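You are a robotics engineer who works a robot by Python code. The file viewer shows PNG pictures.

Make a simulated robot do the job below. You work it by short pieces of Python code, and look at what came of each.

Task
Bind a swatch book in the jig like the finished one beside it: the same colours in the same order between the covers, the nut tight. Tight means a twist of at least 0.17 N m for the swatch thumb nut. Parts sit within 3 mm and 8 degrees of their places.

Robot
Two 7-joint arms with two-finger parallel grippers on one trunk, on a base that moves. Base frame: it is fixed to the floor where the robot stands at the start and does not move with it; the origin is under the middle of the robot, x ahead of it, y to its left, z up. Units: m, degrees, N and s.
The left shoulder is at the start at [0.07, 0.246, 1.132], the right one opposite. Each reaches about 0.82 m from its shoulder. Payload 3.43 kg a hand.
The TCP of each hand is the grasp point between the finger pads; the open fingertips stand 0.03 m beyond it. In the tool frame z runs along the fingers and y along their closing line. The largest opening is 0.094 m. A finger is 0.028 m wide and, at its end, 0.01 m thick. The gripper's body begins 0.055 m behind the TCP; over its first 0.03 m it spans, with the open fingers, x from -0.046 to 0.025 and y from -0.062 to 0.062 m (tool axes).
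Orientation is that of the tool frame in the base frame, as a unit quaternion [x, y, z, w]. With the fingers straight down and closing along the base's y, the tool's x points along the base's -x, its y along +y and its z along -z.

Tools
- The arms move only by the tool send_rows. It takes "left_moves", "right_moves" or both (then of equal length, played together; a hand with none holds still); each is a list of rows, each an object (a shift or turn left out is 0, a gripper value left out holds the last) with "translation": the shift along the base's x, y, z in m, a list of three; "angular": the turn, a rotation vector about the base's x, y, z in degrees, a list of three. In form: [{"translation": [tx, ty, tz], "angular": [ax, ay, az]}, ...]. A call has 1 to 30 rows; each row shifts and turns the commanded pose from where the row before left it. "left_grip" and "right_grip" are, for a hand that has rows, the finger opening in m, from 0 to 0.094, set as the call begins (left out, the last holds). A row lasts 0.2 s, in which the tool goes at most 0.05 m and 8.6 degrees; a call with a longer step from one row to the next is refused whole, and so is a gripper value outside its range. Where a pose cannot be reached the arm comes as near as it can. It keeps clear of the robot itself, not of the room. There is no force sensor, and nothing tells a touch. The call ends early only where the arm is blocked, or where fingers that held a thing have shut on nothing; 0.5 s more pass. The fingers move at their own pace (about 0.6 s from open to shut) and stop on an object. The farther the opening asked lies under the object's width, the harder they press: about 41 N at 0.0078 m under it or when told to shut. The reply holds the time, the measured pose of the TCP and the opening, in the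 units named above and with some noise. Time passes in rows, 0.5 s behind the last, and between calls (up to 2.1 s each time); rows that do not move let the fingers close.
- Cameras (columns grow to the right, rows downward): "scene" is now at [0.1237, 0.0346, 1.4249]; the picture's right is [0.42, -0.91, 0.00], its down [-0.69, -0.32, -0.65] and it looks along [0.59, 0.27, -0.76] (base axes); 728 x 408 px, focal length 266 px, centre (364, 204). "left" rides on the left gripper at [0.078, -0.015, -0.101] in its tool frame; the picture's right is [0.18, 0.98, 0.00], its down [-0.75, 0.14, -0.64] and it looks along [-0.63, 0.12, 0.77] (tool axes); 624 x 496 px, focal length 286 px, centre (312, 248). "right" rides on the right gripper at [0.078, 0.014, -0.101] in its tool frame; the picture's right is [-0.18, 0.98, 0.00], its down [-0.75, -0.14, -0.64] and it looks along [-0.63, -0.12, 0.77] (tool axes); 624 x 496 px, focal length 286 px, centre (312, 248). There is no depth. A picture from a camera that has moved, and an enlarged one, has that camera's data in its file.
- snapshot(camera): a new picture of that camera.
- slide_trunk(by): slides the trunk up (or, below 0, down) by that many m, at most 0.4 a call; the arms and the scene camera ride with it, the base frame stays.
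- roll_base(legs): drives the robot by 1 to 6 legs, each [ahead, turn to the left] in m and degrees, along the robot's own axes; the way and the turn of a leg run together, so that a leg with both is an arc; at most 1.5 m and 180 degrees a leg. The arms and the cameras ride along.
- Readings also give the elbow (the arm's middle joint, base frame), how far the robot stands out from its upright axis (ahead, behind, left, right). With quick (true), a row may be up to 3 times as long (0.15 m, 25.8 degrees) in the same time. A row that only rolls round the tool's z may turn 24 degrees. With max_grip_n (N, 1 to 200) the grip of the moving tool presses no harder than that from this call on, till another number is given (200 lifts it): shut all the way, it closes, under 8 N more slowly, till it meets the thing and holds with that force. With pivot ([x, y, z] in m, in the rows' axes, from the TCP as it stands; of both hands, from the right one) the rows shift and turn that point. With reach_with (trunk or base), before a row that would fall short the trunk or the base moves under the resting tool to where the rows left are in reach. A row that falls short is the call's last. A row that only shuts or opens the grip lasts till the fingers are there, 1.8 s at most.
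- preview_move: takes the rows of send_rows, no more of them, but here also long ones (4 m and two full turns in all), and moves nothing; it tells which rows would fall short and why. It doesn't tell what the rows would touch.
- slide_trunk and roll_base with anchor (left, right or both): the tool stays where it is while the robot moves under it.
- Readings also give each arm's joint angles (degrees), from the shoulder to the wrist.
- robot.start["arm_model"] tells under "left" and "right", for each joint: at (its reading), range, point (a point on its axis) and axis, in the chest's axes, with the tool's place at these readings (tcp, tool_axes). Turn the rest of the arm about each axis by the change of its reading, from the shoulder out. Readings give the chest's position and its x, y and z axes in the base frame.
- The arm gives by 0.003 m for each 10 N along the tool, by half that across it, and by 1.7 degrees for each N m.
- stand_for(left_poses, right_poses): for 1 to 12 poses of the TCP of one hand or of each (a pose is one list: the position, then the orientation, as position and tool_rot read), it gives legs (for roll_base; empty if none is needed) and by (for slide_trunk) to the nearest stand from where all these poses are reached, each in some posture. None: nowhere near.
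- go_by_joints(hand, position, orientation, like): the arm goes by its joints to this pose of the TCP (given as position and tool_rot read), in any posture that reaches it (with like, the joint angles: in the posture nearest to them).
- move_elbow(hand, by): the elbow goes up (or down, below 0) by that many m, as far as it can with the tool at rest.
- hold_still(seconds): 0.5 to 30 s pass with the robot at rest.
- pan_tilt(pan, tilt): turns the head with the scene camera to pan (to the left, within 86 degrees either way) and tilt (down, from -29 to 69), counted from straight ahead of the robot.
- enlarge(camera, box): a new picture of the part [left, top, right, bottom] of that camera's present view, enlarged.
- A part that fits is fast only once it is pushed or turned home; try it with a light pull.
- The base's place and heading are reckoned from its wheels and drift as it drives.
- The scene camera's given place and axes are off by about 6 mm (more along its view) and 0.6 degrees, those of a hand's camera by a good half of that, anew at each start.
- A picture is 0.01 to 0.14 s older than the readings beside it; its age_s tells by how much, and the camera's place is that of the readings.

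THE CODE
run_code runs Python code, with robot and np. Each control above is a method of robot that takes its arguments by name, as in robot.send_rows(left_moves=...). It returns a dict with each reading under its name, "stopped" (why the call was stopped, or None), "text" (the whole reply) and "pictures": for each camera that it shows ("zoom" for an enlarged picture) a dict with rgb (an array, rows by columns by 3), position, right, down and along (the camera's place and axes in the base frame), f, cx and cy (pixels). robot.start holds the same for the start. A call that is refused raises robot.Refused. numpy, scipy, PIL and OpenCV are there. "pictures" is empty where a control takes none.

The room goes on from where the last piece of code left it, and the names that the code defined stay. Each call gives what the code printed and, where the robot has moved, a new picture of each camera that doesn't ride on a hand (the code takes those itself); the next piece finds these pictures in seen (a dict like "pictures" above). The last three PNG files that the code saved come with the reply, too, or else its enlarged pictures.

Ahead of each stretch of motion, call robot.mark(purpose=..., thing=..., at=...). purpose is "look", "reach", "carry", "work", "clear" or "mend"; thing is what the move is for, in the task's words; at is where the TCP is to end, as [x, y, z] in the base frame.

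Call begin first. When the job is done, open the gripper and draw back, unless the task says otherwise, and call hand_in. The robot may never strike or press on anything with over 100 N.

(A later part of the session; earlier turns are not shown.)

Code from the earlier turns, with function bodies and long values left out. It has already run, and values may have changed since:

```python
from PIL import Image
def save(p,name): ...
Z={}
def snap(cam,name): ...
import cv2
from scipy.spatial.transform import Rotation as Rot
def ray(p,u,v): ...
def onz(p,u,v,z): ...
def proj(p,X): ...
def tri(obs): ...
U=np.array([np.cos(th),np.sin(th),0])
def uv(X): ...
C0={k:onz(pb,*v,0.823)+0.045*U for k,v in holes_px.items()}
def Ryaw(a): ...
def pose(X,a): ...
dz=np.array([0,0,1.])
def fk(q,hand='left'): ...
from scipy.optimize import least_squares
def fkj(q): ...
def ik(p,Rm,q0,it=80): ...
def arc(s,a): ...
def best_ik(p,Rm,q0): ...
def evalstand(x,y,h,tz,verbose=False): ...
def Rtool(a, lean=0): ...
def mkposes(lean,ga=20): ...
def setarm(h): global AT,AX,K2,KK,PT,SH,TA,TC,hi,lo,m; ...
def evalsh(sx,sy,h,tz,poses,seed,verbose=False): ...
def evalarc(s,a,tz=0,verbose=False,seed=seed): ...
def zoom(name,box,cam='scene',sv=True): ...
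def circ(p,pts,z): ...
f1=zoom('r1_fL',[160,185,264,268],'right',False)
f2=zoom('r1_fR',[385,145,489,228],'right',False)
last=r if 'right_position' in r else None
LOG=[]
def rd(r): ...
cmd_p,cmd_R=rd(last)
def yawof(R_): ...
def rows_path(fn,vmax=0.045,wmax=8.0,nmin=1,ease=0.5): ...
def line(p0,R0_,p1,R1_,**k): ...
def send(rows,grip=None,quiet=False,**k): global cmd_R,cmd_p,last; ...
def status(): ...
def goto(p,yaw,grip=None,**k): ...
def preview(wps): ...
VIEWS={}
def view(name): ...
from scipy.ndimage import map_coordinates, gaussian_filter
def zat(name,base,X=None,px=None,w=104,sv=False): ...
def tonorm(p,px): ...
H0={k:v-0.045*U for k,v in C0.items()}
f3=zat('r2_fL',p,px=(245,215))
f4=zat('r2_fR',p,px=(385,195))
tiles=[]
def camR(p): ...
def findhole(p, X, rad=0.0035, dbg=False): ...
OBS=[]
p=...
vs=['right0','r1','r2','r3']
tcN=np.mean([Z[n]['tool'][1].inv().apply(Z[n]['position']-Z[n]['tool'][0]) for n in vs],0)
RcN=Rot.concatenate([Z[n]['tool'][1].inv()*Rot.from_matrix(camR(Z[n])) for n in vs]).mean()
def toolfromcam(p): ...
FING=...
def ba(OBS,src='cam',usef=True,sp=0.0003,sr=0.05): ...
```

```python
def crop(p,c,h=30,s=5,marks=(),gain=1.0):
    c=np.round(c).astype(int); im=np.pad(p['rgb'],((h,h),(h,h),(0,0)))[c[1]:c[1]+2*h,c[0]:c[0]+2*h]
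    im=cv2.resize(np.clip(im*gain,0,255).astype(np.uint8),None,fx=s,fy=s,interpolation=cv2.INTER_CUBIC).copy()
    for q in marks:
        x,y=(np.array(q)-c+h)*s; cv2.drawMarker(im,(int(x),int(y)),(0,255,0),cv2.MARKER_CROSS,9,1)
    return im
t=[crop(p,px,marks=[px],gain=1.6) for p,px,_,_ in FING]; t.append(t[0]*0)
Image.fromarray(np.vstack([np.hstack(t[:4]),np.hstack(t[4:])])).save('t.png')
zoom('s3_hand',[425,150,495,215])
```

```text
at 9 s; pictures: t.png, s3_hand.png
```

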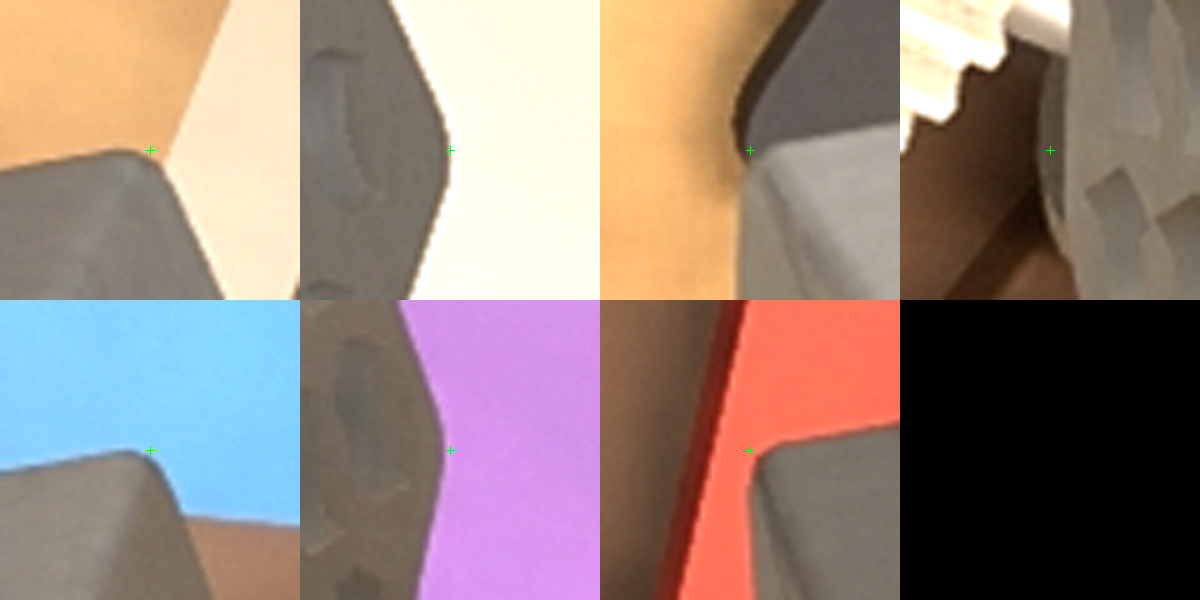

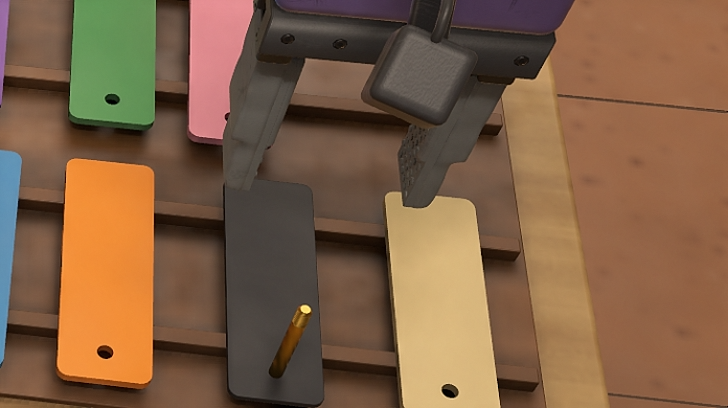

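```python
FING=[(f1,(329.7,57.3),1,-0.0469),(f1,(446,312),-1,-0.0469),(f2,(148.3,89.5),1,0.0469),(f3,(337.3,92),1,-0.029),(f3,(433.5,354),-1,-0.029),(f4,(225.7,82.3),1,0.029)]*4
for src in ['cam','rd']: out=ba(OBS,src,True)
TCc,RCc,ZL,HXY=out
def fix(p,tool=None):
    base=p.get('base',p); tp,tR=tool if tool is not None else base['tool']
    M=(tR*RCc).as_matrix(); q=dict(p); q.update(position=tp+tR.apply(TCc),right=M[:,0],down=M[:,1],along=M[:,2]); return q
def rect(p,c,yaw,hx=0.07,hy=0.03,s=0.0001):
    ex=np.array([np.cos(np.radians(yaw)),np.sin(np.radians(yaw)),0]); ey=np.array([-ex[1],ex[0],0])
    gx,gy=np.meshgrid(np.arange(-hx,hx,s)+s/2,np.arange(hy,-hy,-s)-s/2); P_=np.array(c)+gx[...,None]*ex+gy[...,None]*ey; q=proj(p,P_)
    return cv2.remap(p['rgb'],(q[...,0]-0.5).astype(np.float32),(q[...,1]-0.5).astype(np.float32),cv2.INTER_CUBIC)
def edge_scan(p,X,n,rng=0.003,thr=None):
    rr=np.arange(-rng,rng,0.00004); q=proj(p,X+rr[:,None]*n); H,W=p['rgb'].shape[:2]
    if q.min()<1 or q[:,0].max()>W-1 or q[:,1].max()>H-1: return None
    if 'sm' not in p: p['sm']=gaussian_filter(p['rgb'].astype(float),(0.7,0.7,0))
    v=np.stack([map_coordinates(p['sm'][...,c],[q[:,1]-0.5,q[:,0]-0.5],order=1) for c in range(3)],-1)
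    top=np.median(v[:15],0); d=np.linalg.norm(v-top,axis=1); t=thr or max(14,0.12*np.linalg.norm(top))
    i=np.argmax(d>t)
    if i<10: return None
    ppx=np.linalg.norm(q[-1]-q[0])/len(rr); pk=d[i:i+int(2.5/ppx)+1].max(); j=np.argmax(d>pk/2); return rr[j]
def fitleaf(ps,c,yaw,W=0.04,L=0.12,rng=0.003,ver=True,xs=None):
    c=np.array(c,float)
    for it in range(3):
        ex=np.array([np.cos(np.radians(yaw)),np.sin(np.radians(yaw)),0]); ey=np.array([-ex[1],ex[0],0]); A=[];b=[]
        for p in ps:
            for sg in (1,-1):
                for x in (np.linspace(-0.052,0.052,40) if xs is None else xs):
                    d=edge_scan(p,c+x*ex+sg*W/2*ey,sg*ey,rng)
                    if d is not None: A.append([0,sg,sg*x,0.5,0]); b.append(d)
                for y in np.linspace(-0.013,0.013,14):
                    d=edge_scan(p,c+y*ey+sg*L/2*ex,sg*ex,rng)
                    if d is not None: A.append([sg,0,-sg*y,0,0.5]); b.append(d)
        A=np.array(A);b=np.array(b)
        so=least_squares(lambda x:np.r_[A@x-b,x[3:]*0.01],np.zeros(5),loss='cauchy',f_scale=0.0005 if it==0 else 0.0001); x=so.x
        c=c+x[0]*ex+x[1]*ey; yaw+=np.degrees(x[2]); W+=x[3]; L+=x[4]; rng=0.002
    if ver: print('leaf c',c,'yaw',round(yaw,2),'W',round(W*1000,2),'L',round(L*1000,2),'n',len(b),'mad',round(np.median(np.abs(so.fun))*1000,3))
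    return c,yaw
for n in ['r2_rackA','r2_rackB','r2_rackC']: Z[n]['base']=VIEWS['r2']
Z['r1_rack']['base']=VIEWS['r1']
LEAF={}
for k in C0:
    c=np.r_[HXY[k],ZL]+0.045*U if k in HXY else np.array([0.7025,0.1490,ZL])
    print(k,c)
    for nm in ['r1_rack','r2_rackA','r2_rackB','r2_rackC','r3_'+k+'all']:
        if nm not in Z: continue
        p=fix(Z[nm]); q=proj(p,np.array([c-0.06*U,c+0.06*U]))
        if q.min()<5 or q[:,0].max()>600 or q[:,1].max()>490: continue
        print('   ',nm,end=' '); LEAF[k]=fitleaf([p],c,20.3,rng=0.004)
```

```text
cam cost 30.1 dt [-3.2851 -1.3842  3.4778] dr [-0.1999  0.1874  0.087 ] z 0.8148 xn 0.0137 dl 0.0007
  sd [0.4933 0.1911 0.7926] [0.055  0.0662 0.0669] 1.039329698129976
  dv [[0.32, -0.17, -0.03, -0.0, -0.04, -0.06], [-0.5, 0.46, 0.13, 0.02, 0.04, 0.08], [0.18, -0.29, -0.1, -0.02, -0.01, -0.0]]
  res [-0.2  0.5  0.1  0.3  0.4  0.6 -1.7 -0.8  0.7 -0.4  0.2 -0.3 -0.6 -0.7  1.8  0.9 -0.1  0.3  0.4 -0.2  0.  -0.4 -0.2 -0.3 -0.4  0.4  0.2  0.3 -0.3 -0.4  0.3
  0.3 -0.2 -0.2  0.2 -0.2 -0.3  0.1 -0.4  0.1 -0.  -0.4  0.1 -0.1  0.   0.2 -0.  -0.1 -0.1  0.1  0.   0.3 -0.  -0.4]
rd cost 17.1 dt [-3.7566 -0.9629  3.4315] dr [-0.0761  0.3471  0.2008] z 0.8144 xn 0.0137 dl 0.0007
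  sd [0.4905 0.1914 0.7927] [0.055  0.0662 0.0668] 1.03952565907022
  dv [[-0.03, 0.07, 0.02, 0.0, -0.01, 0.05], [0.15, -0.14, -0.0, -0.04, 0.01, -0.03], [-0.12, 0.07, -0.02, 0.03, 0.0, -0.01]]
  res [ 0.2 -0.4  0.2  0.1  0.9  0.3 -1.3 -0.6 -0.1 -0.2  0.1  0.9 -0.9 -0.3  1.4  0.8 -0.5 -1.   0.4 -0.1 -0.   0.3 -0.2 -0.1 -0.2  0.   0.4  0.2 -0.4  0.1  0.3
 -0.1 -0.3 -0.2  0.1  0.  -0.3  0.1  0.1  0.2  0.  -0.2  0.1 -0.1  0.1  0.  -0.1 -0.  -0.1  0.1 -0.1  0.2  0.  -0.2]
yellow [0.7433 0.4627 0.8144]
    r1_rack leaf c [0.7445 0.4617 0.8144] yaw 18.79 W 40.62 L 120.67 n 108 mad 0.041
    r2_rackC leaf c [0.7446 0.4626 0.8144] yaw 18.96 W 40.58 L 120.69 n 108 mad 0.038
grey [0.7636 0.4008 0.8144]
    r1_rack leaf c [0.7642 0.4009 0.8144] yaw 20.03 W 40.34 L 120.36 n 108 mad 0.043
    r2_rackC leaf c [0.7644 0.4013 0.8144] yaw 20.22 W 40.26 L 120.35 n 108 mad 0.042
purple [0.7891 0.3331 0.8144]
    r1_rack leaf c [0.7898 0.333  0.8144] yaw 20.06 W 40.39 L 120.68 n 108 mad 0.039
    r2_rackC leaf c [0.7899 0.3343 0.8144] yaw 20.18 W 39.59 L 120.66 n 71 mad 0.077
green [0.814  0.2654 0.8144]
    r1_rack leaf c [0.8145 0.2653 0.8144] yaw 20.06 W 40.4 L 120.4 n 100 mad 0.038
    r2_rackC leaf c [0.8148 0.2661 0.8144] yaw 20.26 W 40.36 L 120.0 n 48 mad 0.049
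pink [0.8297 0.2113 0.8144]
    r2_rackC leaf c [0.8309 0.2114 0.8144] yaw 19.37 W 40.5 L 120.78 n 106 mad 0.039
red [0.6029 0.4184 0.8144]
    r1_rack leaf c [0.6038 0.4185 0.8144] yaw 20.06 W 40.34 L 120.48 n 108 mad 0.038
    r2_rackB leaf c [0.6037 0.419  0.8144] yaw 20.24 W 40.33 L 120.51 n 92 mad 0.006
white [0.6325 0.3303 0.8144]
    r2_rackB leaf c [0.6323 0.3336 0.8144] yaw 23.88 W 40.46 L 120.71 n 108 mad 0.036
blue [0.6564 0.2744 0.8144]
    r2_rackB leaf c [0.6576 0.2742 0.8144] yaw 19.14 W 40.36 L 120.54 n 108 mad 0.039
orange [0.6777 0.2153 0.8144]
    r2_rackA leaf c [0.6786 0.216  0.8144] yaw 20.18 W 40.4 L 120.62 n 108 mad 0.003
black [0.7025 0.149  0.8144]
    r2_rackA leaf c [0.703  0.1488 0.8144] yaw 20.22 W 39.84 L 119.61 n 107 mad 0.035
    r3_blackall leaf c [0.7035 0.1477 0.8144] yaw 20.24 W 39.11 L 119.49 n 98 mad 0.047
tan [0.7276 0.0797 0.8144]
    r2_rackA leaf c [0.7286 0.0805 0.8144] yaw 20.16 W 40.43 L 120.64 n 106 mad 0.005
    r3_tanall leaf c [0.7281 0.0796 0.8144] yaw 20.19 W 40.51 L 119.16 n 95 mad 0.008
at 9 s; pictures: none, as the robot has not moved
```

```python
th=np.radians(20.2); U=np.array([np.cos(th),np.sin(th),0]); V=np.array([-np.sin(th),np.cos(th),0])
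LEAF['purple']=(np.array([0.7898,0.3333,ZL]),20.15); LEAF['black']=(np.array([0.7033,0.148,ZL]),20.22)
ims=[]
for nm,k in [('r3_blue','blue'),('r2_black','black'),('r3_black','black'),('r2_tan','tan')]:
    p=fix(Z[nm]); c,y=LEAF[k]; ex=np.array([np.cos(np.radians(y)),np.sin(np.radians(y)),0]); ims.append(rect(p,c-0.046*ex,y,0.02,0.03)); d=uv(p['position'])-uv(c); print(nm,d)
Image.fromarray(np.clip(np.hstack(ims)*1.3,0,255).astype(np.uint8)).save('t.png')
Image.fromarray(np.hstack([crop(Z['r2_black'],(160,310),60,4),crop(Z['r3_black'],(320,335),60,4)])).save('m.png')
```

```text
r3_blue [-0.0762 -0.1214  0.2085]
r2_black [-0.1126  0.1898  0.3129]
r3_black [-0.0755  0.0128  0.2085]
r2_tan [-0.1123  0.2625  0.3129]
at 9 s; pictures: t.png, m.png
```

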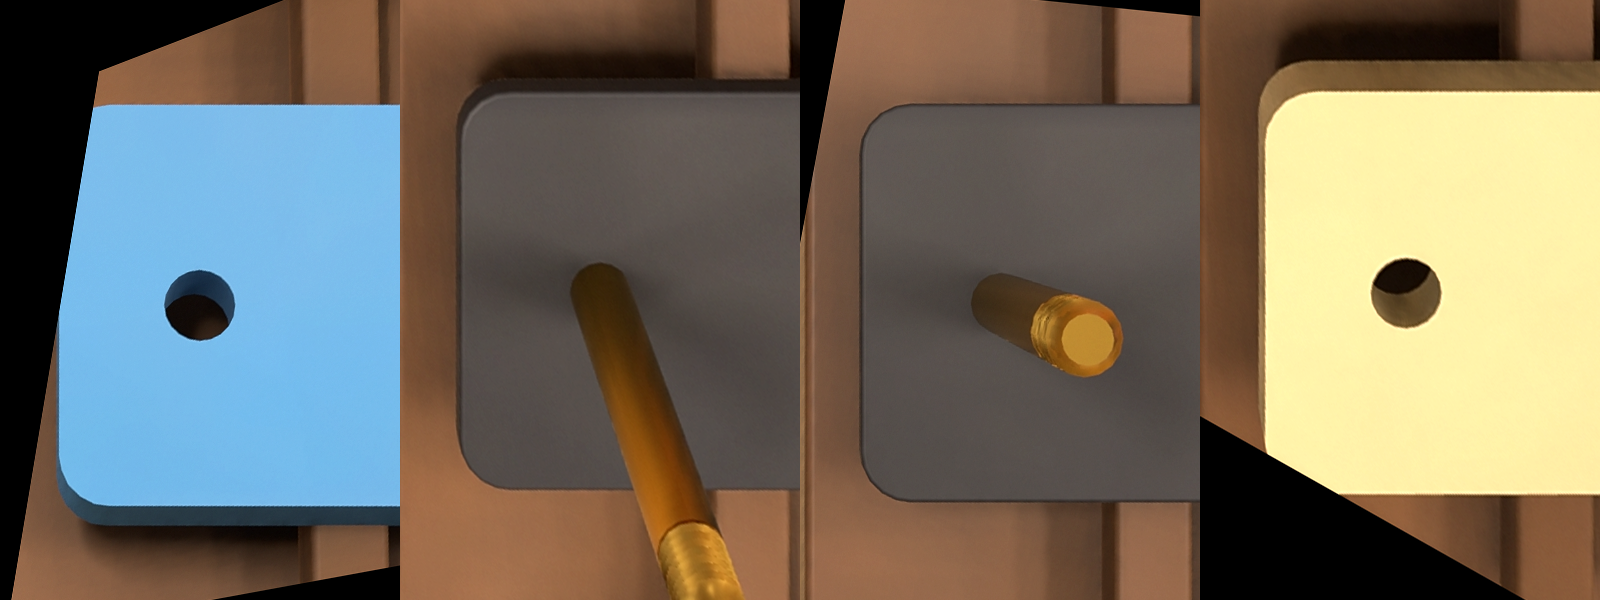

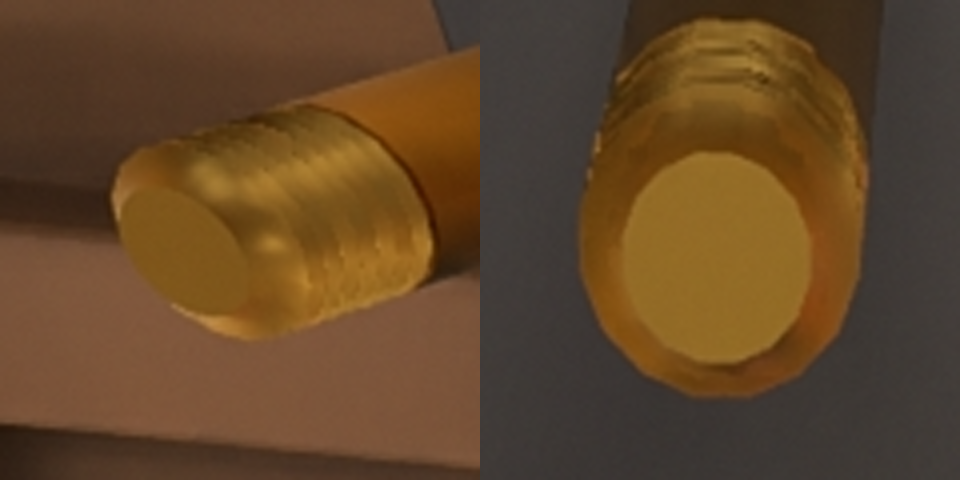

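```python
Xp=tri([(fix(Z['r2_black']),145.75,313),(fix(Z['r3_black']),319,339.25)]); print('post top',Xp,uv(Xp[0])-uv(LEAF['black'][0]))
def exof(y): return np.array([np.cos(np.radians(y)),np.sin(np.radians(y)),0])
def grasp_pose(k):
    c,y=LEAF[k]; return c-0.006*exof(y)+0.026*dz,y
g,y=grasp_pose('black'); print(g,y)
robot.mark(purpose='reach',thing='black back cover with the post',at=[float(x) for x in g])
goto(g+[0,0.0005,0],y-0.2,vmax=0.025,ease=0.8)
p=view('r4'); zat('r4_blackall',p,LEAF['black'][0]+[0,0,0.004],w=300,sv=True); zat('r4_black',p,Xp[0]+[0,0,0.004]); 
for k in ['tan','orange','pink']: zat('r4_'+k,p,np.r_[HXY[k],ZL+0.004])
f5=zat('r4_fL',p,px=(245,215)); f6=zat('r4_fR',p,px=(385,195))
zoom('s4_hand',[420,170,485,222])
```

```text
post top (array([0.6606, 0.1319, 0.8599]), [0.0, 0.0]) [-0.0456 -0.0003  0.0455]
[0.6977 0.1459 0.8404] 20.22
t 10.5 p [0.6976 0.1485 0.8409] err mm [-0.07  2.07  0.48] rot err [-0.11 -0.02 -0.1 ] w 0.058 q [147.3, 30.4, -18.6, 116.7, -25.9, -29.2, 40.8] chest z 1.1323
at 10 s; pictures: scene, r4.png, r4_blackall.png, s4_hand.png
```

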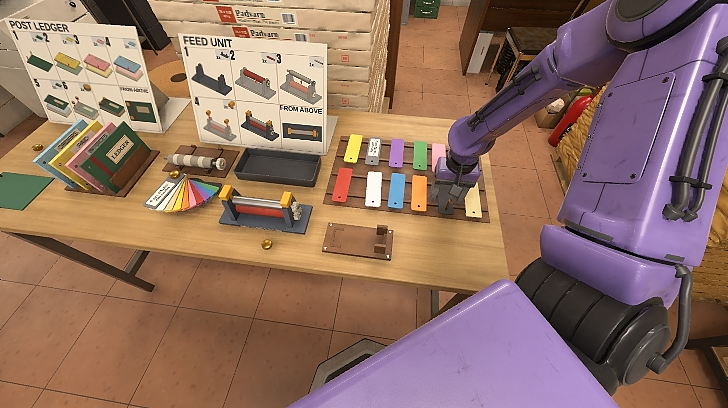

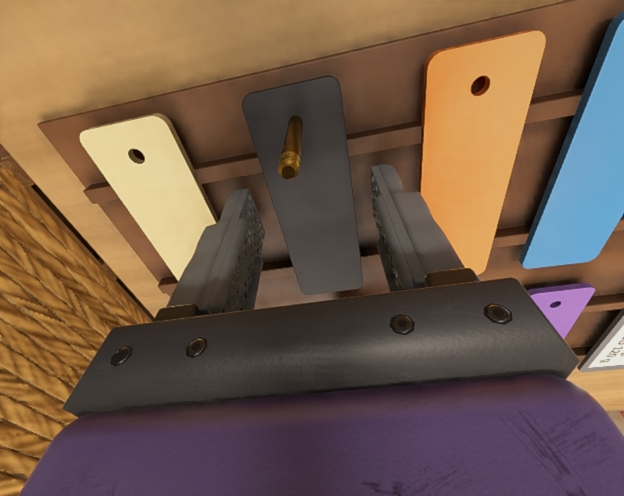

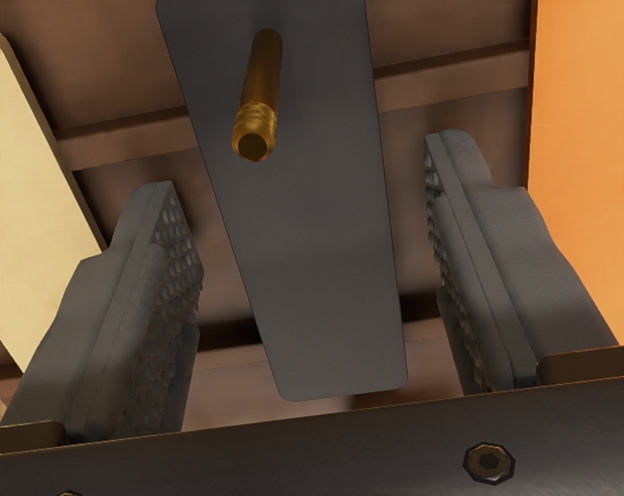

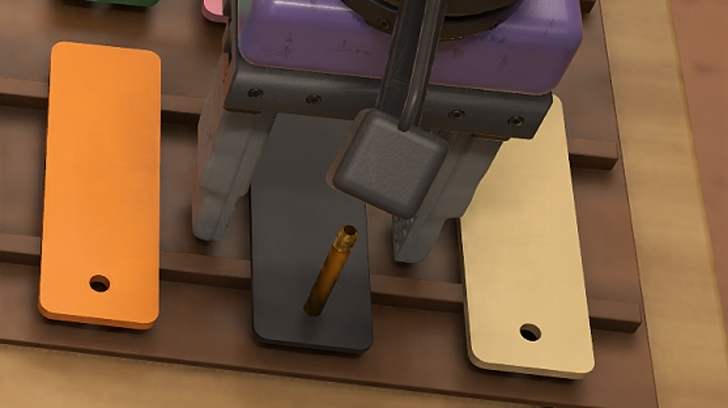

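```python
for k in ['tan','orange']:
    p=Z['r4_'+k]; px,Xc,r_,e=findhole(fix(p),np.r_[HXY[k],ZL]); px,Xc,r_,e=findhole(fix(p),Xc); print(k,Xc,HXY[k],r_*2); OBS.append(('r4',k,p,px))
for src in ['cam','rd']: out=ba(OBS,src,True)
for n in ['r2','r3','r4']:
    p=VIEWS[n]; a=toolfromcam(p); b=p['tool']; c=p['cmd']
    print(n,'cam-cmd',((a[0]-c[0])*1000).round(2),(a[1]*c[1].inv()).as_rotvec(degrees=True).round(2),'rd-cmd',((b[0]-c[0])*1000).round(2),(b[1]*c[1].inv()).as_rotvec(degrees=True).round(2))
r=robot.snapshot(camera='right'); print(r['text'], r['pictures']['right']['position'],VIEWS['r4']['position'])
p=r['pictures']['right']; p['tool']=VIEWS['r4']['tool']
for k in ['tan','orange']:
    q=zat('tmp',p,np.r_[HXY[k],ZL+0.004]); print(findhole(fix(q),np.r_[HXY[k],ZL])[1])
```

```text
tan [0.685  0.0667 0.8144] [0.6854 0.0641] 0.00703662117296619
orange [0.6352 0.2028 0.8144] [0.6354 0.1997] 0.007022914093514996
cam cost 45.9 dt [-3.5298 -1.2451  3.6672] dr [-0.1604  0.2258  0.1415] z 0.8138 xn 0.0137 dl 0.0006
  sd [0.4803 0.1812 0.7769] [0.0513 0.0635 0.0646] 0.9448490085913162
  dv [[0.26, -0.02, -0.08, 0.03, -0.03, -0.06], [-0.56, 0.28, 0.04, 0.01, 0.05, 0.08], [0.15, -1.01, -0.18, -0.05, -0.01, 0.0], [0.16, 0.75, 0.22, 0.02, 0.01, -0.01]]
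  res [-0.1  0.5  0.3  0.3  0.4  0.5 -1.7 -0.8  0.5 -0.4  0.2 -0.1 -0.5 -0.5  1.8  0.9 -0.1  0.1  0.5  0.  -0.1 -0.4 -0.4 -0.3 -0.3  0.3  0.3  0.1 -0.2 -0.3  0.1
  0.2 -0.5 -0.2  0.2 -0.1 -0.4 -0.1 -0.2  0.2  0.1  0.   0.2  0.1 -0.  -0.3  0.1 -0.1  0.1  0.1 -0.  -0.1 -0.1  0.1 -0.1  0.3 -0.  -0.3]
rd cost 59.9 dt [-3.5636 -1.2362  3.3674] dr [-0.1586  0.2989  0.1307] z 0.8156 xn 0.0137 dl 0.0007
  sd [0.4807 0.1815 0.7796] [0.0514 0.0635 0.0647] 0.9472575889639301
  dv [[0.06, -0.1, 0.11, -0.03, -0.03, 0.03], [0.12, 0.17, 0.04, -0.02, 0.01, -0.04], [-0.36, 1.23, -0.12, 0.09, 0.01, -0.03], [0.18, -1.3, -0.03, -0.05, -0.01, 0.05]]
  res [ 0.1 -0.3 -0.1  0.1  0.9  0.5 -1.5 -0.6  0.3 -0.1  0.1  0.6 -0.9 -0.6  1.6  0.7 -0.3 -0.6  0.1 -0.5  0.   0.3  0.  -0.1 -0.1  0.2  0.2  0.5 -0.4 -0.   0.7
 -0.2  0.2 -0.1  0.  -0.1  0.   0.4 -0.2  0.  -0.2  0.2 -0.3 -0.2  0.  -0.3  0.1 -0.1  0.1  0.1 -0.  -0.1 -0.1  0.1  0.   0.3  0.  -0.3]
r2 cam-cmd [-0.01 -0.61 -0.1 ] [-0.04  0.13  0.14] rd-cmd [-0.8  0.2  0. ] [0.07 0.14 0.25]
r3 cam-cmd [ 0.16 -0.23  0.03] [-0.14  0.32  0.17] rd-cmd [ 0.2 -1.   0.3] [-0.17  0.32  0.21]
r4 cam-cmd [ 0.56 -1.67 -0.57] [-0.19 -0.01 -0.01] rd-cmd [-0.07  2.07  0.48] [-0.11 -0.02 -0.1 ]
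taken [0.6205 0.132  0.9405] [0.6205 0.132  0.9405]
[0.685  0.0667 0.8144]
[0.6352 0.2028 0.8144]
at 10 s; pictures: 088_zoom.png, 089_zoom.png
```

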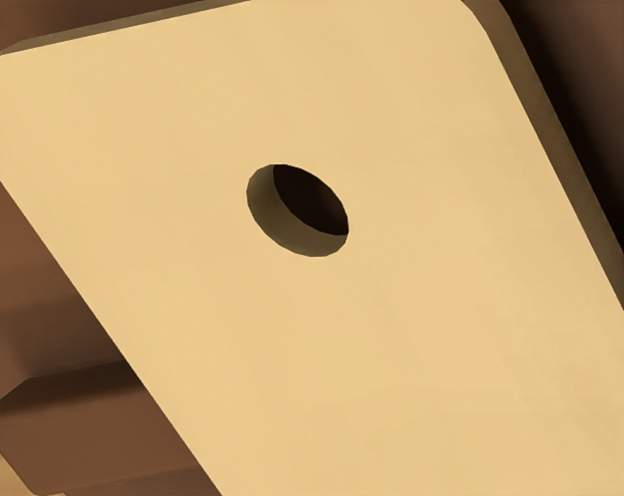

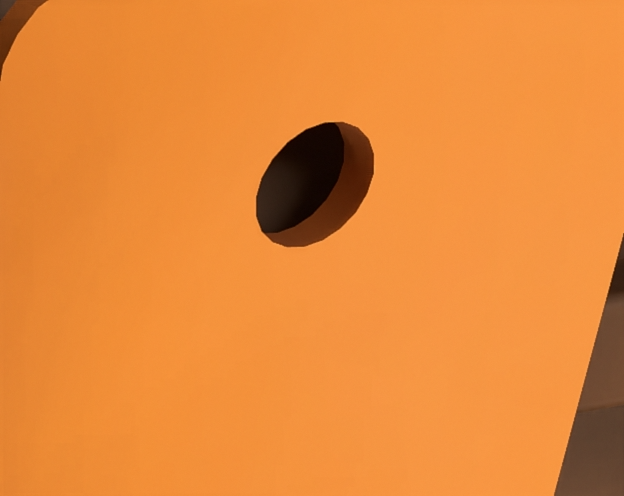

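```python
robot.mark(purpose='reach',thing='black back cover with the post',at=[float(x) for x in cmd_p])
r=send([{}],grip=0.0,max_grip_n=22); print(r['chest position'],r['chest axes'],LOG[-2][2]['chest position'],LOG[-2][2]['chest axes'])
def cmpv(p):
    a=toolfromcam(p); b=p['tool']; c=p['cmd']
    print('cam-cmd',((a[0]-c[0])*1000).round(2),(a[1]*c[1].inv()).as_rotvec(degrees=True).round(2),'rd-cmd',((b[0]-c[0])*1000).round(2),(b[1]*c[1].inv()).as_rotvec(degrees=True).round(2),'age',p['age_s'])
p=view('r5'); cmpv(p)
for k in ['tan','orange']:
    q=zat('r5_'+k,p,np.r_[HXY[k],ZL+0.004]); print(findhole(fix(q,toolfromcam(p)),np.r_[HXY[k],ZL])[1:3],HXY[k])
zat('r5_all',p,px=(312,180),w=300,sv=True); zat('r5_black',p,px=(295,140),w=104)
f7=zat('r5_fL',p,px=(265,210)); f8=zat('r5_fR',p,px=(360,200))
Image.fromarray(np.hstack([f7['rgb'],f8['rgb']])).save('m.png')
```

```text
t 11.9 p [0.6986 0.1476 0.8404] err mm [ 0.93  1.17 -0.02] rot err [-0.11 -0.02 -0.1 ] w 0.0389 q [147.3, 30.4, -18.6, 116.7, -25.8, -29.4, 40.8] chest z 1.1323
[0.1275, 0.0659, 1.1323] [[0.5662, 0.8243, -0.0001], [-0.8243, 0.5662, 0.0001], [0.0001, 0.0001, 1.0]] [0.1275, 0.0659, 1.1323] [[0.5662, 0.8243, -0.0002], [-0.8243, 0.5662, 0.0001], [0.0002, 0.0001, 1.0]]
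cam-cmd [1.98 0.42 0.64] [-0.21 -0.02 -0.  ] rd-cmd [ 0.93  1.17 -0.02] [-0.11 -0.02 -0.1 ] age 0.054
(array([0.6869, 0.0649, 0.8144]), np.float64(0.0035135417241820683)) [0.6854 0.0641]
(array([0.6369, 0.2006, 0.8144]), np.float64(0.0034967660721842196)) [0.6354 0.1997]
at 12 s; pictures: scene, r5.png, r5_all.png, m.png
```

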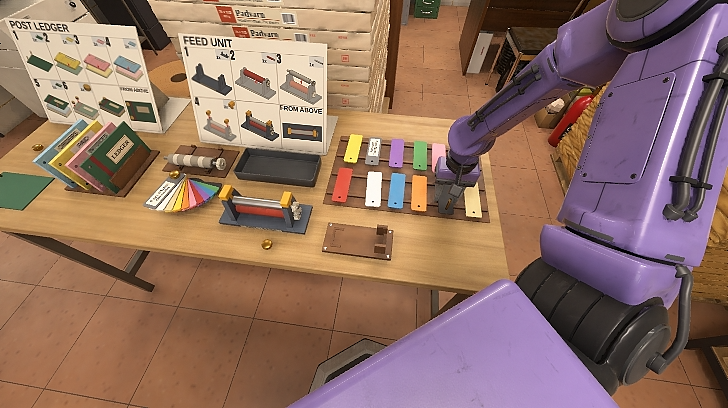

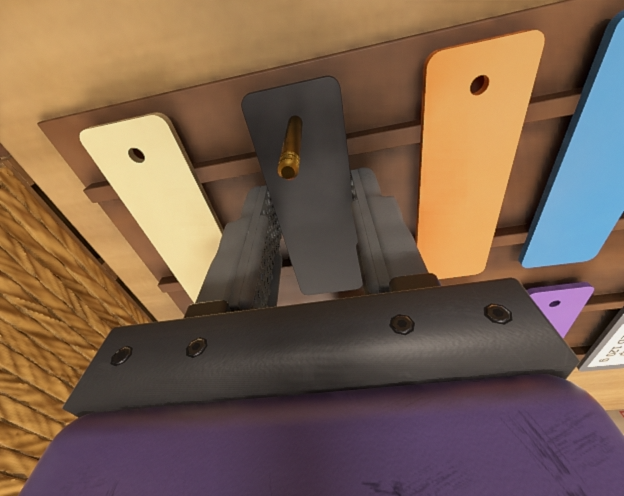

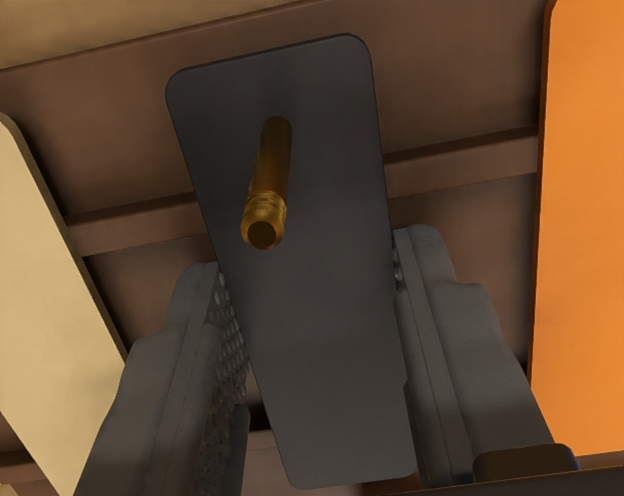

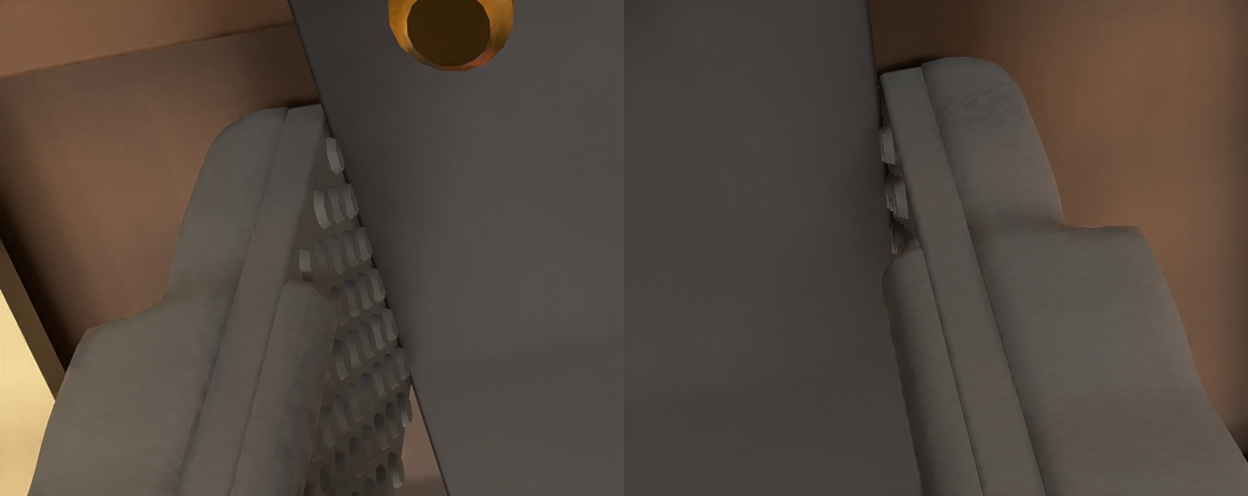

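```python
VIEWS['r1']['cmd']=VIEWS['r1']['tool']
for n in ['r1','r2','r3','r4','r5']:
    p=VIEWS[n]; p['rdpose']=p.get('rdpose',p['tool']); p['tool']=(p['cmd'][0],toolfromcam(p)[1])
for k in ['tan','orange']:
    p=Z['r5_'+k]; px,Xc,r_,e=findhole(fix(p),np.r_[HXY[k],ZL]); px,Xc,r_,e=findhole(fix(p),Xc); print(k,Xc,HXY[k],r_*2); OBS.append(('r5',k,p,px))
out=ba(OBS,'rd',True,sp=0.0005,sr=0.03)
for c_,R_,r in LOG:
    pp,RR,_,_=fkj(np.array(r['right_joint angles'])); A=np.array(r['chest axes']).T; X=A@pp+r['chest position']; print('fk-cmd',((X-c_)*1000).round(2),(Rot.from_matrix(A@RR)*R_.inv()).as_rotvec(degrees=True).round(2),'rd-cmd',((np.array(r['right_position'])-c_)*1000).round(2),'left',r['left_position'])
```

```text
tan [0.6846 0.0648 0.8144] [0.6854 0.0641] 0.006987772299343789
orange [0.6349 0.1998 0.8144] [0.6354 0.1997] 0.006957040691543969
rd cost 29.8 dt [-3.63   -1.1847  3.7048] dr [-0.1795  0.2331  0.2289] z 0.8145 xn 0.0136 dl 0.0006
  sd [0.4822 0.1806 0.7802] [0.0515 0.058  0.0684] 0.9670056533726614
  dv [[0.03, -0.0, -0.1, 0.01, -0.01, -0.05], [-0.56, 0.31, -0.28, -0.0, 0.01, 0.06], [-0.12, -0.5, -0.08, -0.0, 0.0, 0.0], [0.25, -0.02, -0.02, 0.0, 0.0, -0.01], [0.4, 0.21, 0.48, 0.0, 0.0, -0.01]]
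  res [ 0.3  0.5  0.8  0.1  0.3  0.6 -1.8 -0.8  0.5 -0.2 -0.2 -0.3 -0.4 -0.6  2.   0.9  0.3  0.4  0.5 -0.2 -0.4 -0.5 -0.8 -0.2 -0.3  0.1 -0.1 -0.  -0.1  0.   0.3
  0.4 -0.1 -0.5  0.1 -0.  -0.4  0.1 -0.2  0.1 -0.  -0.2  0.   0.2 -0.1 -0.1  0.1  0.2 -0.  -0.   0.1 -0.1  0.1 -0.2 -0.   0.1 -0.   0.1 -0.1  0.1 -0.  -0. ]
fk-cmd [-0.4   0.78  0.61] [0.03 0.13 0.18] rd-cmd [-0.8  0.2  0. ] left [-0.0049, 0.6073, 1.0756]
fk-cmd [-0.19 -0.49  0.34] [-0.14  0.3   0.12] rd-cmd [ 0.2 -1.   0.3] left [-0.0048, 0.6073, 1.0757]
fk-cmd [0.66 0.22 0.74] [-0.12 -0.11  0.02] rd-cmd [-0.07  2.07  0.48] left [-0.0049, 0.6074, 1.0756]
fk-cmd [ 0.29 -0.2   0.78] [-0.24  0.    0.03] rd-cmd [ 0.93  1.17 -0.02] left [-0.005, 0.6074, 1.0756]
at 12 s; pictures: none, as the robot has not moved
```

```python
TCc,RCc,ZL,HXY=out
def calib_scene(p,pts):
    def mk(x,q):
        M=Rot.from_rotvec(x[3:]).as_matrix()@camR(q); o=dict(q); o.update(position=np.array(q['position'])+x[:3],right=M[:,0],down=M[:,1],along=M[:,2]); return o
    def res(x): return np.r_[np.concatenate([(proj(mk(x,q),X)-px)/q['f']/sg for q,px,X,sg in pts]),x[:3]/0.007,x[3:]/0.01]
    s=least_squares(res,np.zeros(6),x_scale=0.001); print(s.x[:3]*1000,np.degrees(s.x[3:]),s.fun.round(1)); return lambda q:mk(s.x,q)
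pts=[];pts0=[]
for k in HXY:
    for nm,L_ in (('s2_rack',pts),('S_rack',pts0)):
        px,Xc,_,_=findhole(Z[nm],H0[k]); px,Xc,_,_=findhole(Z[nm],Xc); L_.append((Z[nm],px,np.r_[HXY[k],ZL],0.0004))
pts.append((Z['s3_hand'],np.array([305,309.5]),Xp[0],0.0006)); pts0.append((Z['post2'],np.array([361,135]),Xp[0],0.0006))
fixS=calib_scene(None,pts); fixS0=calib_scene(None,pts0)
J1=fixS(Z['s1_jig']); J0=fixS0(Z['jig'])
for n,a,b in [('scr_nl',(86,264),(104,298)),('scr_fl',(130,76),(147,142.5)),('scr_nr',(589,329),(561,330)),('scr_fr',(607.5,134.5),(578,171))]:
    X=tri([(J1,*a),(J0,*b)]); print(n,uv(X[0]),X[1],uv(onz(J1,*a,0.809)))
for n,px,z in [('lowU in nl',(147,233),.812),('lowU in fl',(171,115),.812),('n end in',(210,240),.812),('f end in',(236,121),.812),('tall near base l',(478,301),.808),('tall near base r',(562,311),.808),('tall far base l',(497,156),.808),('endwall base',(553,163),.808)]:
    print(n,uv(onz(J1,*px,z)))
for z in [0.84,0.85,0.86]: print(z,uv(onz(J1,482,248,z)),uv(onz(J1,571,257,z)),uv(onz(J1,502,75,z)))
```

```text
[-0.3948  0.8921 -5.9771] [ 0.1412  0.1167 -0.4054] [-0.5 -0.1  0.2 -0.  -0.4 -0.6 -0.6 -0.2  0.1 -0.2 -0.   0.2  0.2  0.1 -0.5 -0.2 -0.2 -0.1  0.5  0.6  1.6  0.6 -0.1  0.1 -0.9  0.2  0.2 -0.7]
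[ 0.1031  1.5228 -6.2356] [ 0.1466  0.0918 -0.1541] [-0.2 -0.4  0.  -0.4 -0.6 -0.6 -0.7 -0.1  0.2  0.1  0.1  0.3 -0.  -0.1 -0.3 -0.3  0.3  0.3  0.5  0.6  1.1  0.9  0.   0.2 -0.9  0.3  0.2 -0.3]
scr_nl [0.5129 0.1913 0.8123] [0.0, 0.0] [0.5143 0.192  0.809 ]
scr_fl [0.5803 0.192  0.8102] [0.0, 0.0] [0.5809 0.1923 0.809 ]
scr_nr [0.5131 0.0375 0.8117] [0.0001, 0.0001] [0.5142 0.0374 0.809 ]
scr_fr [0.5794 0.0375 0.8113] [0.0001, 0.0001] [0.5807 0.0373 0.809 ]
lowU in nl [0.5257 0.175  0.812 ]
lowU in fl [0.5671 0.1757 0.812 ]
n end in [0.5261 0.1553 0.812 ]
f end in [0.5678 0.1548 0.812 ]
tall near base l [0.5191 0.0716 0.808 ]
tall near base r [0.5193 0.046  0.808 ]
tall far base l [0.5688 0.0713 0.808 ]
endwall base [0.5688 0.0535 0.808 ]
0.84 [0.5218 0.0716 0.84  ] [0.5225 0.0456 0.84  ] [0.5801 0.0722 0.84  ]
0.85 [0.5171 0.0714 0.85  ] [0.5178 0.0459 0.85  ] [0.5744 0.072  0.85  ]
0.86 [0.5125 0.0712 0.86  ] [0.5131 0.0461 0.86  ] [0.5687 0.0717 0.86  ]
at 12 s; pictures: none, as the robot has not moved
```

```python
def W3(u,v,z): return u*U+v*V+z*dz
def view(name,sv=True):
    r=robot.snapshot(camera='right'); p=r['pictures']['right']; p['cam']='right'; p['rdpose']=rd(last); p['cmd']=(cmd_p.copy(),cmd_R); p['tool']=(cmd_p.copy(),toolfromcam(p)[1]); p['w']=last['right_gripper_width']; p['last']={k:v for k,v in last.items() if k!='pictures'}; VIEWS[name]=p; Z[name]=p
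    if sv: save(p,name+'.png')
    return p
def bez(ctrl,R0_,R1_,r0=0.0,r1=1.0,**k):
    from math import comb
    ctrl=np.array(ctrl,float); n=len(ctrl)-1; t=np.linspace(0,1,400)
    P_=sum(comb(n,i)*((1-t)**(n-i)*t**i)[:,None]*ctrl[i] for i in range(n+1))
    w=(R1_*R0_.inv()).as_rotvec(); ang=np.degrees(np.linalg.norm(w))
    sl=np.r_[0,np.cumsum(np.linalg.norm(np.diff(P_,axis=0),axis=1))]; f=np.clip((sl/sl[-1]-r0)/(r1-r0),0,1); f=0.5*f+0.5*(3*f*f-2*f**3)
    cost=np.r_[0,np.cumsum(np.maximum(np.diff(sl)/k.get('vmax',0.045),np.diff(f)*ang/8.0))]; cost/=cost[-1]
    return rows_path(lambda s:(np.array([np.interp(s,cost,P_[:,j]) for j in range(3)]),Rot.from_rotvec(w*np.interp(s,cost,f))*R0_),**k)
JC=W3(0.5472,0.1147,0.809)
robot.mark(purpose='carry',thing='black back cover into the jig',at=[float(x) for x in W3(0.5472,0.1207,0.84)])
p1=W3(0.60,0.075,0.912)
rows=bez([cmd_p,cmd_p+0.07*dz,cmd_p+0.075*dz,p1],cmd_R,Ryaw(-52),r0=0.12,ease=0.4); print(len(rows))
send(rows)
p=view('r6'); q=fix(p); print(proj(q,JC))
```

```text
12
t 14.9 p [0.5369 0.2776 0.9108] err mm [-0.3   0.03 -1.2 ] rot err [-0.2  -0.16  0.05] w 0.0389 q [155.0, -8.8, 2.2, 125.8, 22.7, -34.2, 109.6] chest z 1.1322
[233.8505  72.8546]
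at 15 s; pictures: scene, r6.png
```

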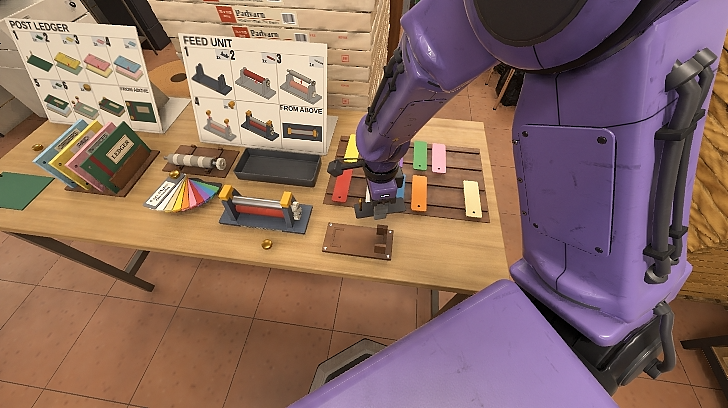

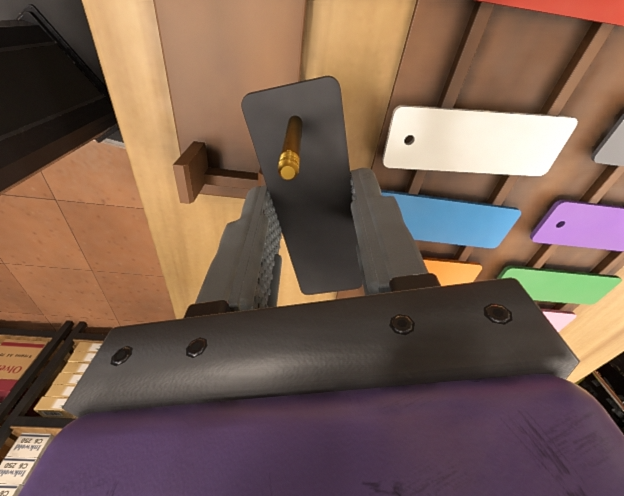

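```python
p=VIEWS['r6']
for k in ['white','purple']:
    X=np.r_[HXY[k],ZL]; q=zat('r6_'+k,p,px=proj(fix(p),X)); px,Xc,r_,e=findhole(fix(q),X); px,Xc,r_,e=findhole(fix(q),Xc); print(k,Xc,HXY[k],r_*2); OBS.append(('r6',k,q,px))
zat('r6_guide',p,px=(215,170),w=110,sv=True); zat('r6_scr',p,px=(180,190),w=104); zat('r6_black',p,px=(295,140)); zat('r6_plate',p,px=(230,70),w=200)
out=ba(OBS,'rd',True,sp=0.0005,sr=0.03)
goto(W3(0.5472,0.1207,0.893),-69.8,vmax=0.03,ease=0.8)
p=view('r7'); cmpv(p)
```

```text
white [0.5916 0.314  0.8145] [0.5906 0.3151] 0.00699624529332436
purple [0.7489 0.3165 0.8145] [0.747  0.3179] 0.006977843246004126
rd cost 38.9 dt [-3.4812 -1.1038  3.2899] dr [-0.1467  0.2737  0.2106] z 0.8152 xn 0.0137 dl 0.0007
  sd [0.3584 0.1749 0.5346] [0.0457 0.0551 0.0658] 0.6797180551436628
  dv [[0.13, -0.06, -0.39, 0.01, -0.01, -0.06], [-0.44, 0.27, -0.22, 0.0, 0.0, 0.06], [0.02, -0.56, 0.17, -0.01, 0.0, 0.0], [0.34, -0.15, 0.24, 0.0, 0.0, -0.01], [0.5, 0.08, 0.74, 0.0, 0.0, -0.01], [-0.54, 0.43, -0.54, 0.0, 0.01, 0.03]]
  res [ 0.2  0.5  1.2  0.4  0.2  0.5 -1.8 -0.8 -0.2 -0.7  0.1 -0.2 -0.3 -0.6  1.9  0.9 -0.   0.3  0.4 -0.2 -0.3 -0.5 -0.5 -0.1 -0.5  0.1 -0.2 -0.1  0.1  0.1  0.2
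  0.4 -0.1 -0.6  0.3 -0.  -0.3  0.1 -0.5  0.1 -0.1 -0.2  0.   0.2 -0.1 -0.1  0.1  0.2 -0.3  0.4  0.3 -0.7  0.1 -0.1  0.2 -0.1  0.  -0.1 -0.1  0.1 -0.1  0.1
  0.   0.2  0.1 -0.1]
t 16.3 p [0.4726 0.3031 0.8908] err mm [ 0.73  0.88 -2.2 ] rot err [-0.13 -0.19  0.26] w 0.0389 q [153.9, -14.7, 12.6, 126.0, 24.2, -30.2, 135.8] chest z 1.1329
cam-cmd [0.39 0.36 0.41] [ 0.02 -0.21  0.1 ] rd-cmd [0. 0. 0.] [ 0.02 -0.21  0.1 ] age 0.036
at 16 s; pictures: scene, r6_guide.png, r7.png
```

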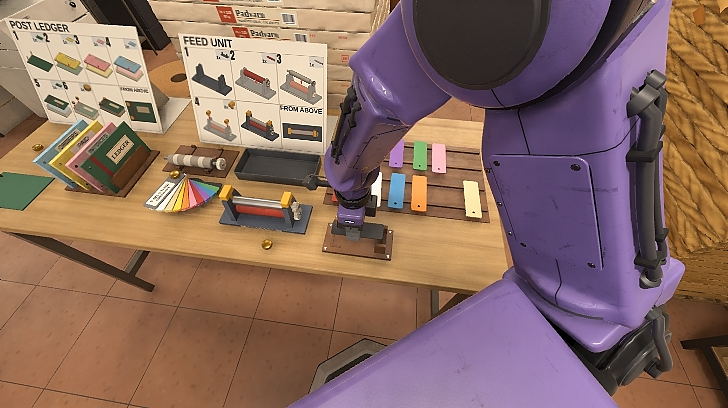

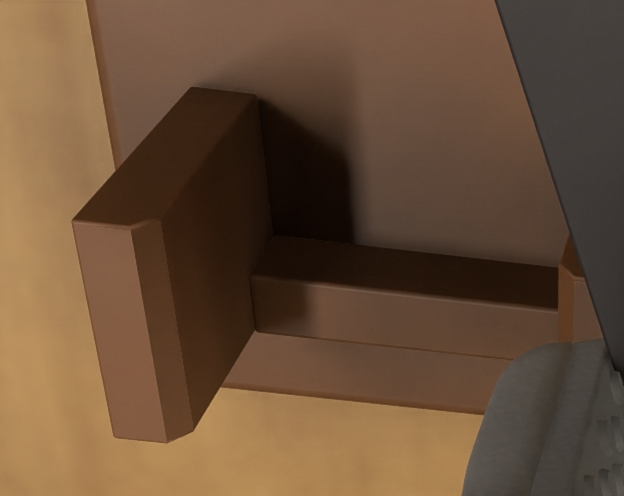

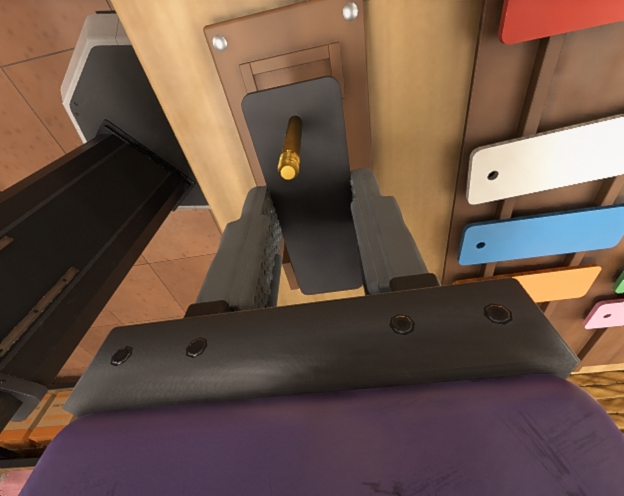

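```python
p=VIEWS['r7']
for k in ['white','blue','pink']:
    X=np.r_[HXY[k],ZL]; q=zat('r7_'+k,p,px=proj(fix(p),X)); px,Xc,r_,e=findhole(fix(q),X); px,Xc,r_,e=findhole(fix(q),Xc); print(k,Xc,HXY[k],r_*2); OBS.append(('r7',k,q,px))
out=ba(OBS,'rd',True,sp=0.0005,sr=0.03); TCc,RCc,ZL,HXY=out
zat('r7_U',p,px=(290,65),w=170,sv=True); zat('r7_U2',p,px=(292,75),w=116,sv=True); zat('r7_all',p,px=(312,180),w=300); zat('r7_black',p,px=(295,140)); zat('r7_tail',p,px=(320,270))
zoom('s7_jig',[315,205,405,266])
```

```text
white [0.5911 0.3131 0.8145] [0.5906 0.3151] 0.007017298620379045
blue [0.6151 0.2567 0.8145] [0.6144 0.2592] 0.006999600028827046
pink [0.7902 0.1925 0.8145] [0.7873 0.1962] 0.006983984760578259
rd cost 48.5 dt [-3.3945 -1.089   2.9552] dr [-0.1364  0.318   0.1783] z 0.8156 xn 0.0137 dl 0.0008
  sd [0.3054 0.1656 0.4573] [0.0388 0.0477 0.0639] 0.5791862370959664
  dv [[0.05, 0.01, -0.5, 0.02, -0.01, -0.07], [-0.48, 0.31, -0.08, 0.01, 0.0, 0.05], [0.01, -0.59, 0.38, 0.0, 0.0, 0.0], [0.29, -0.2, 0.44, 0.0, 0.0, -0.02], [0.44, 0.03, 0.93, 0.0, 0.0, -0.02], [-0.68, 0.08, -0.33, -0.0, 0.01, 0.02], [0.36, 0.35, -0.83, 0.01, 0.02, 0.03]]
  res [ 0.3  0.4  1.4  0.6  0.   0.5 -1.9 -0.8 -0.4 -0.7  0.1 -0.3 -0.2 -0.5  2.   1.   0.   0.3 -0.  -0.4 -0.4 -0.4 -0.4  0.2 -0.4 -0.1 -0.2 -0.2  0.2  0.2  0.2
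  0.4 -0.1 -0.5  0.1  0.  -0.5 -0.1 -0.   0.3 -0.1 -0.2  0.1  0.2 -0.2 -0.2  0.1  0.3 -0.3  0.2  0.2 -0.4 -0.2  0.5  0.1 -0.2  0.3 -0.7  0.2 -0.2  0.3 -0.1
 -0.   0.  -0.1  0.  -0.2  0.2  0.1  0.2  0.2 -0.2]
at 16 s; pictures: r7_U.png, r7_U2.png, s7_jig.png
```

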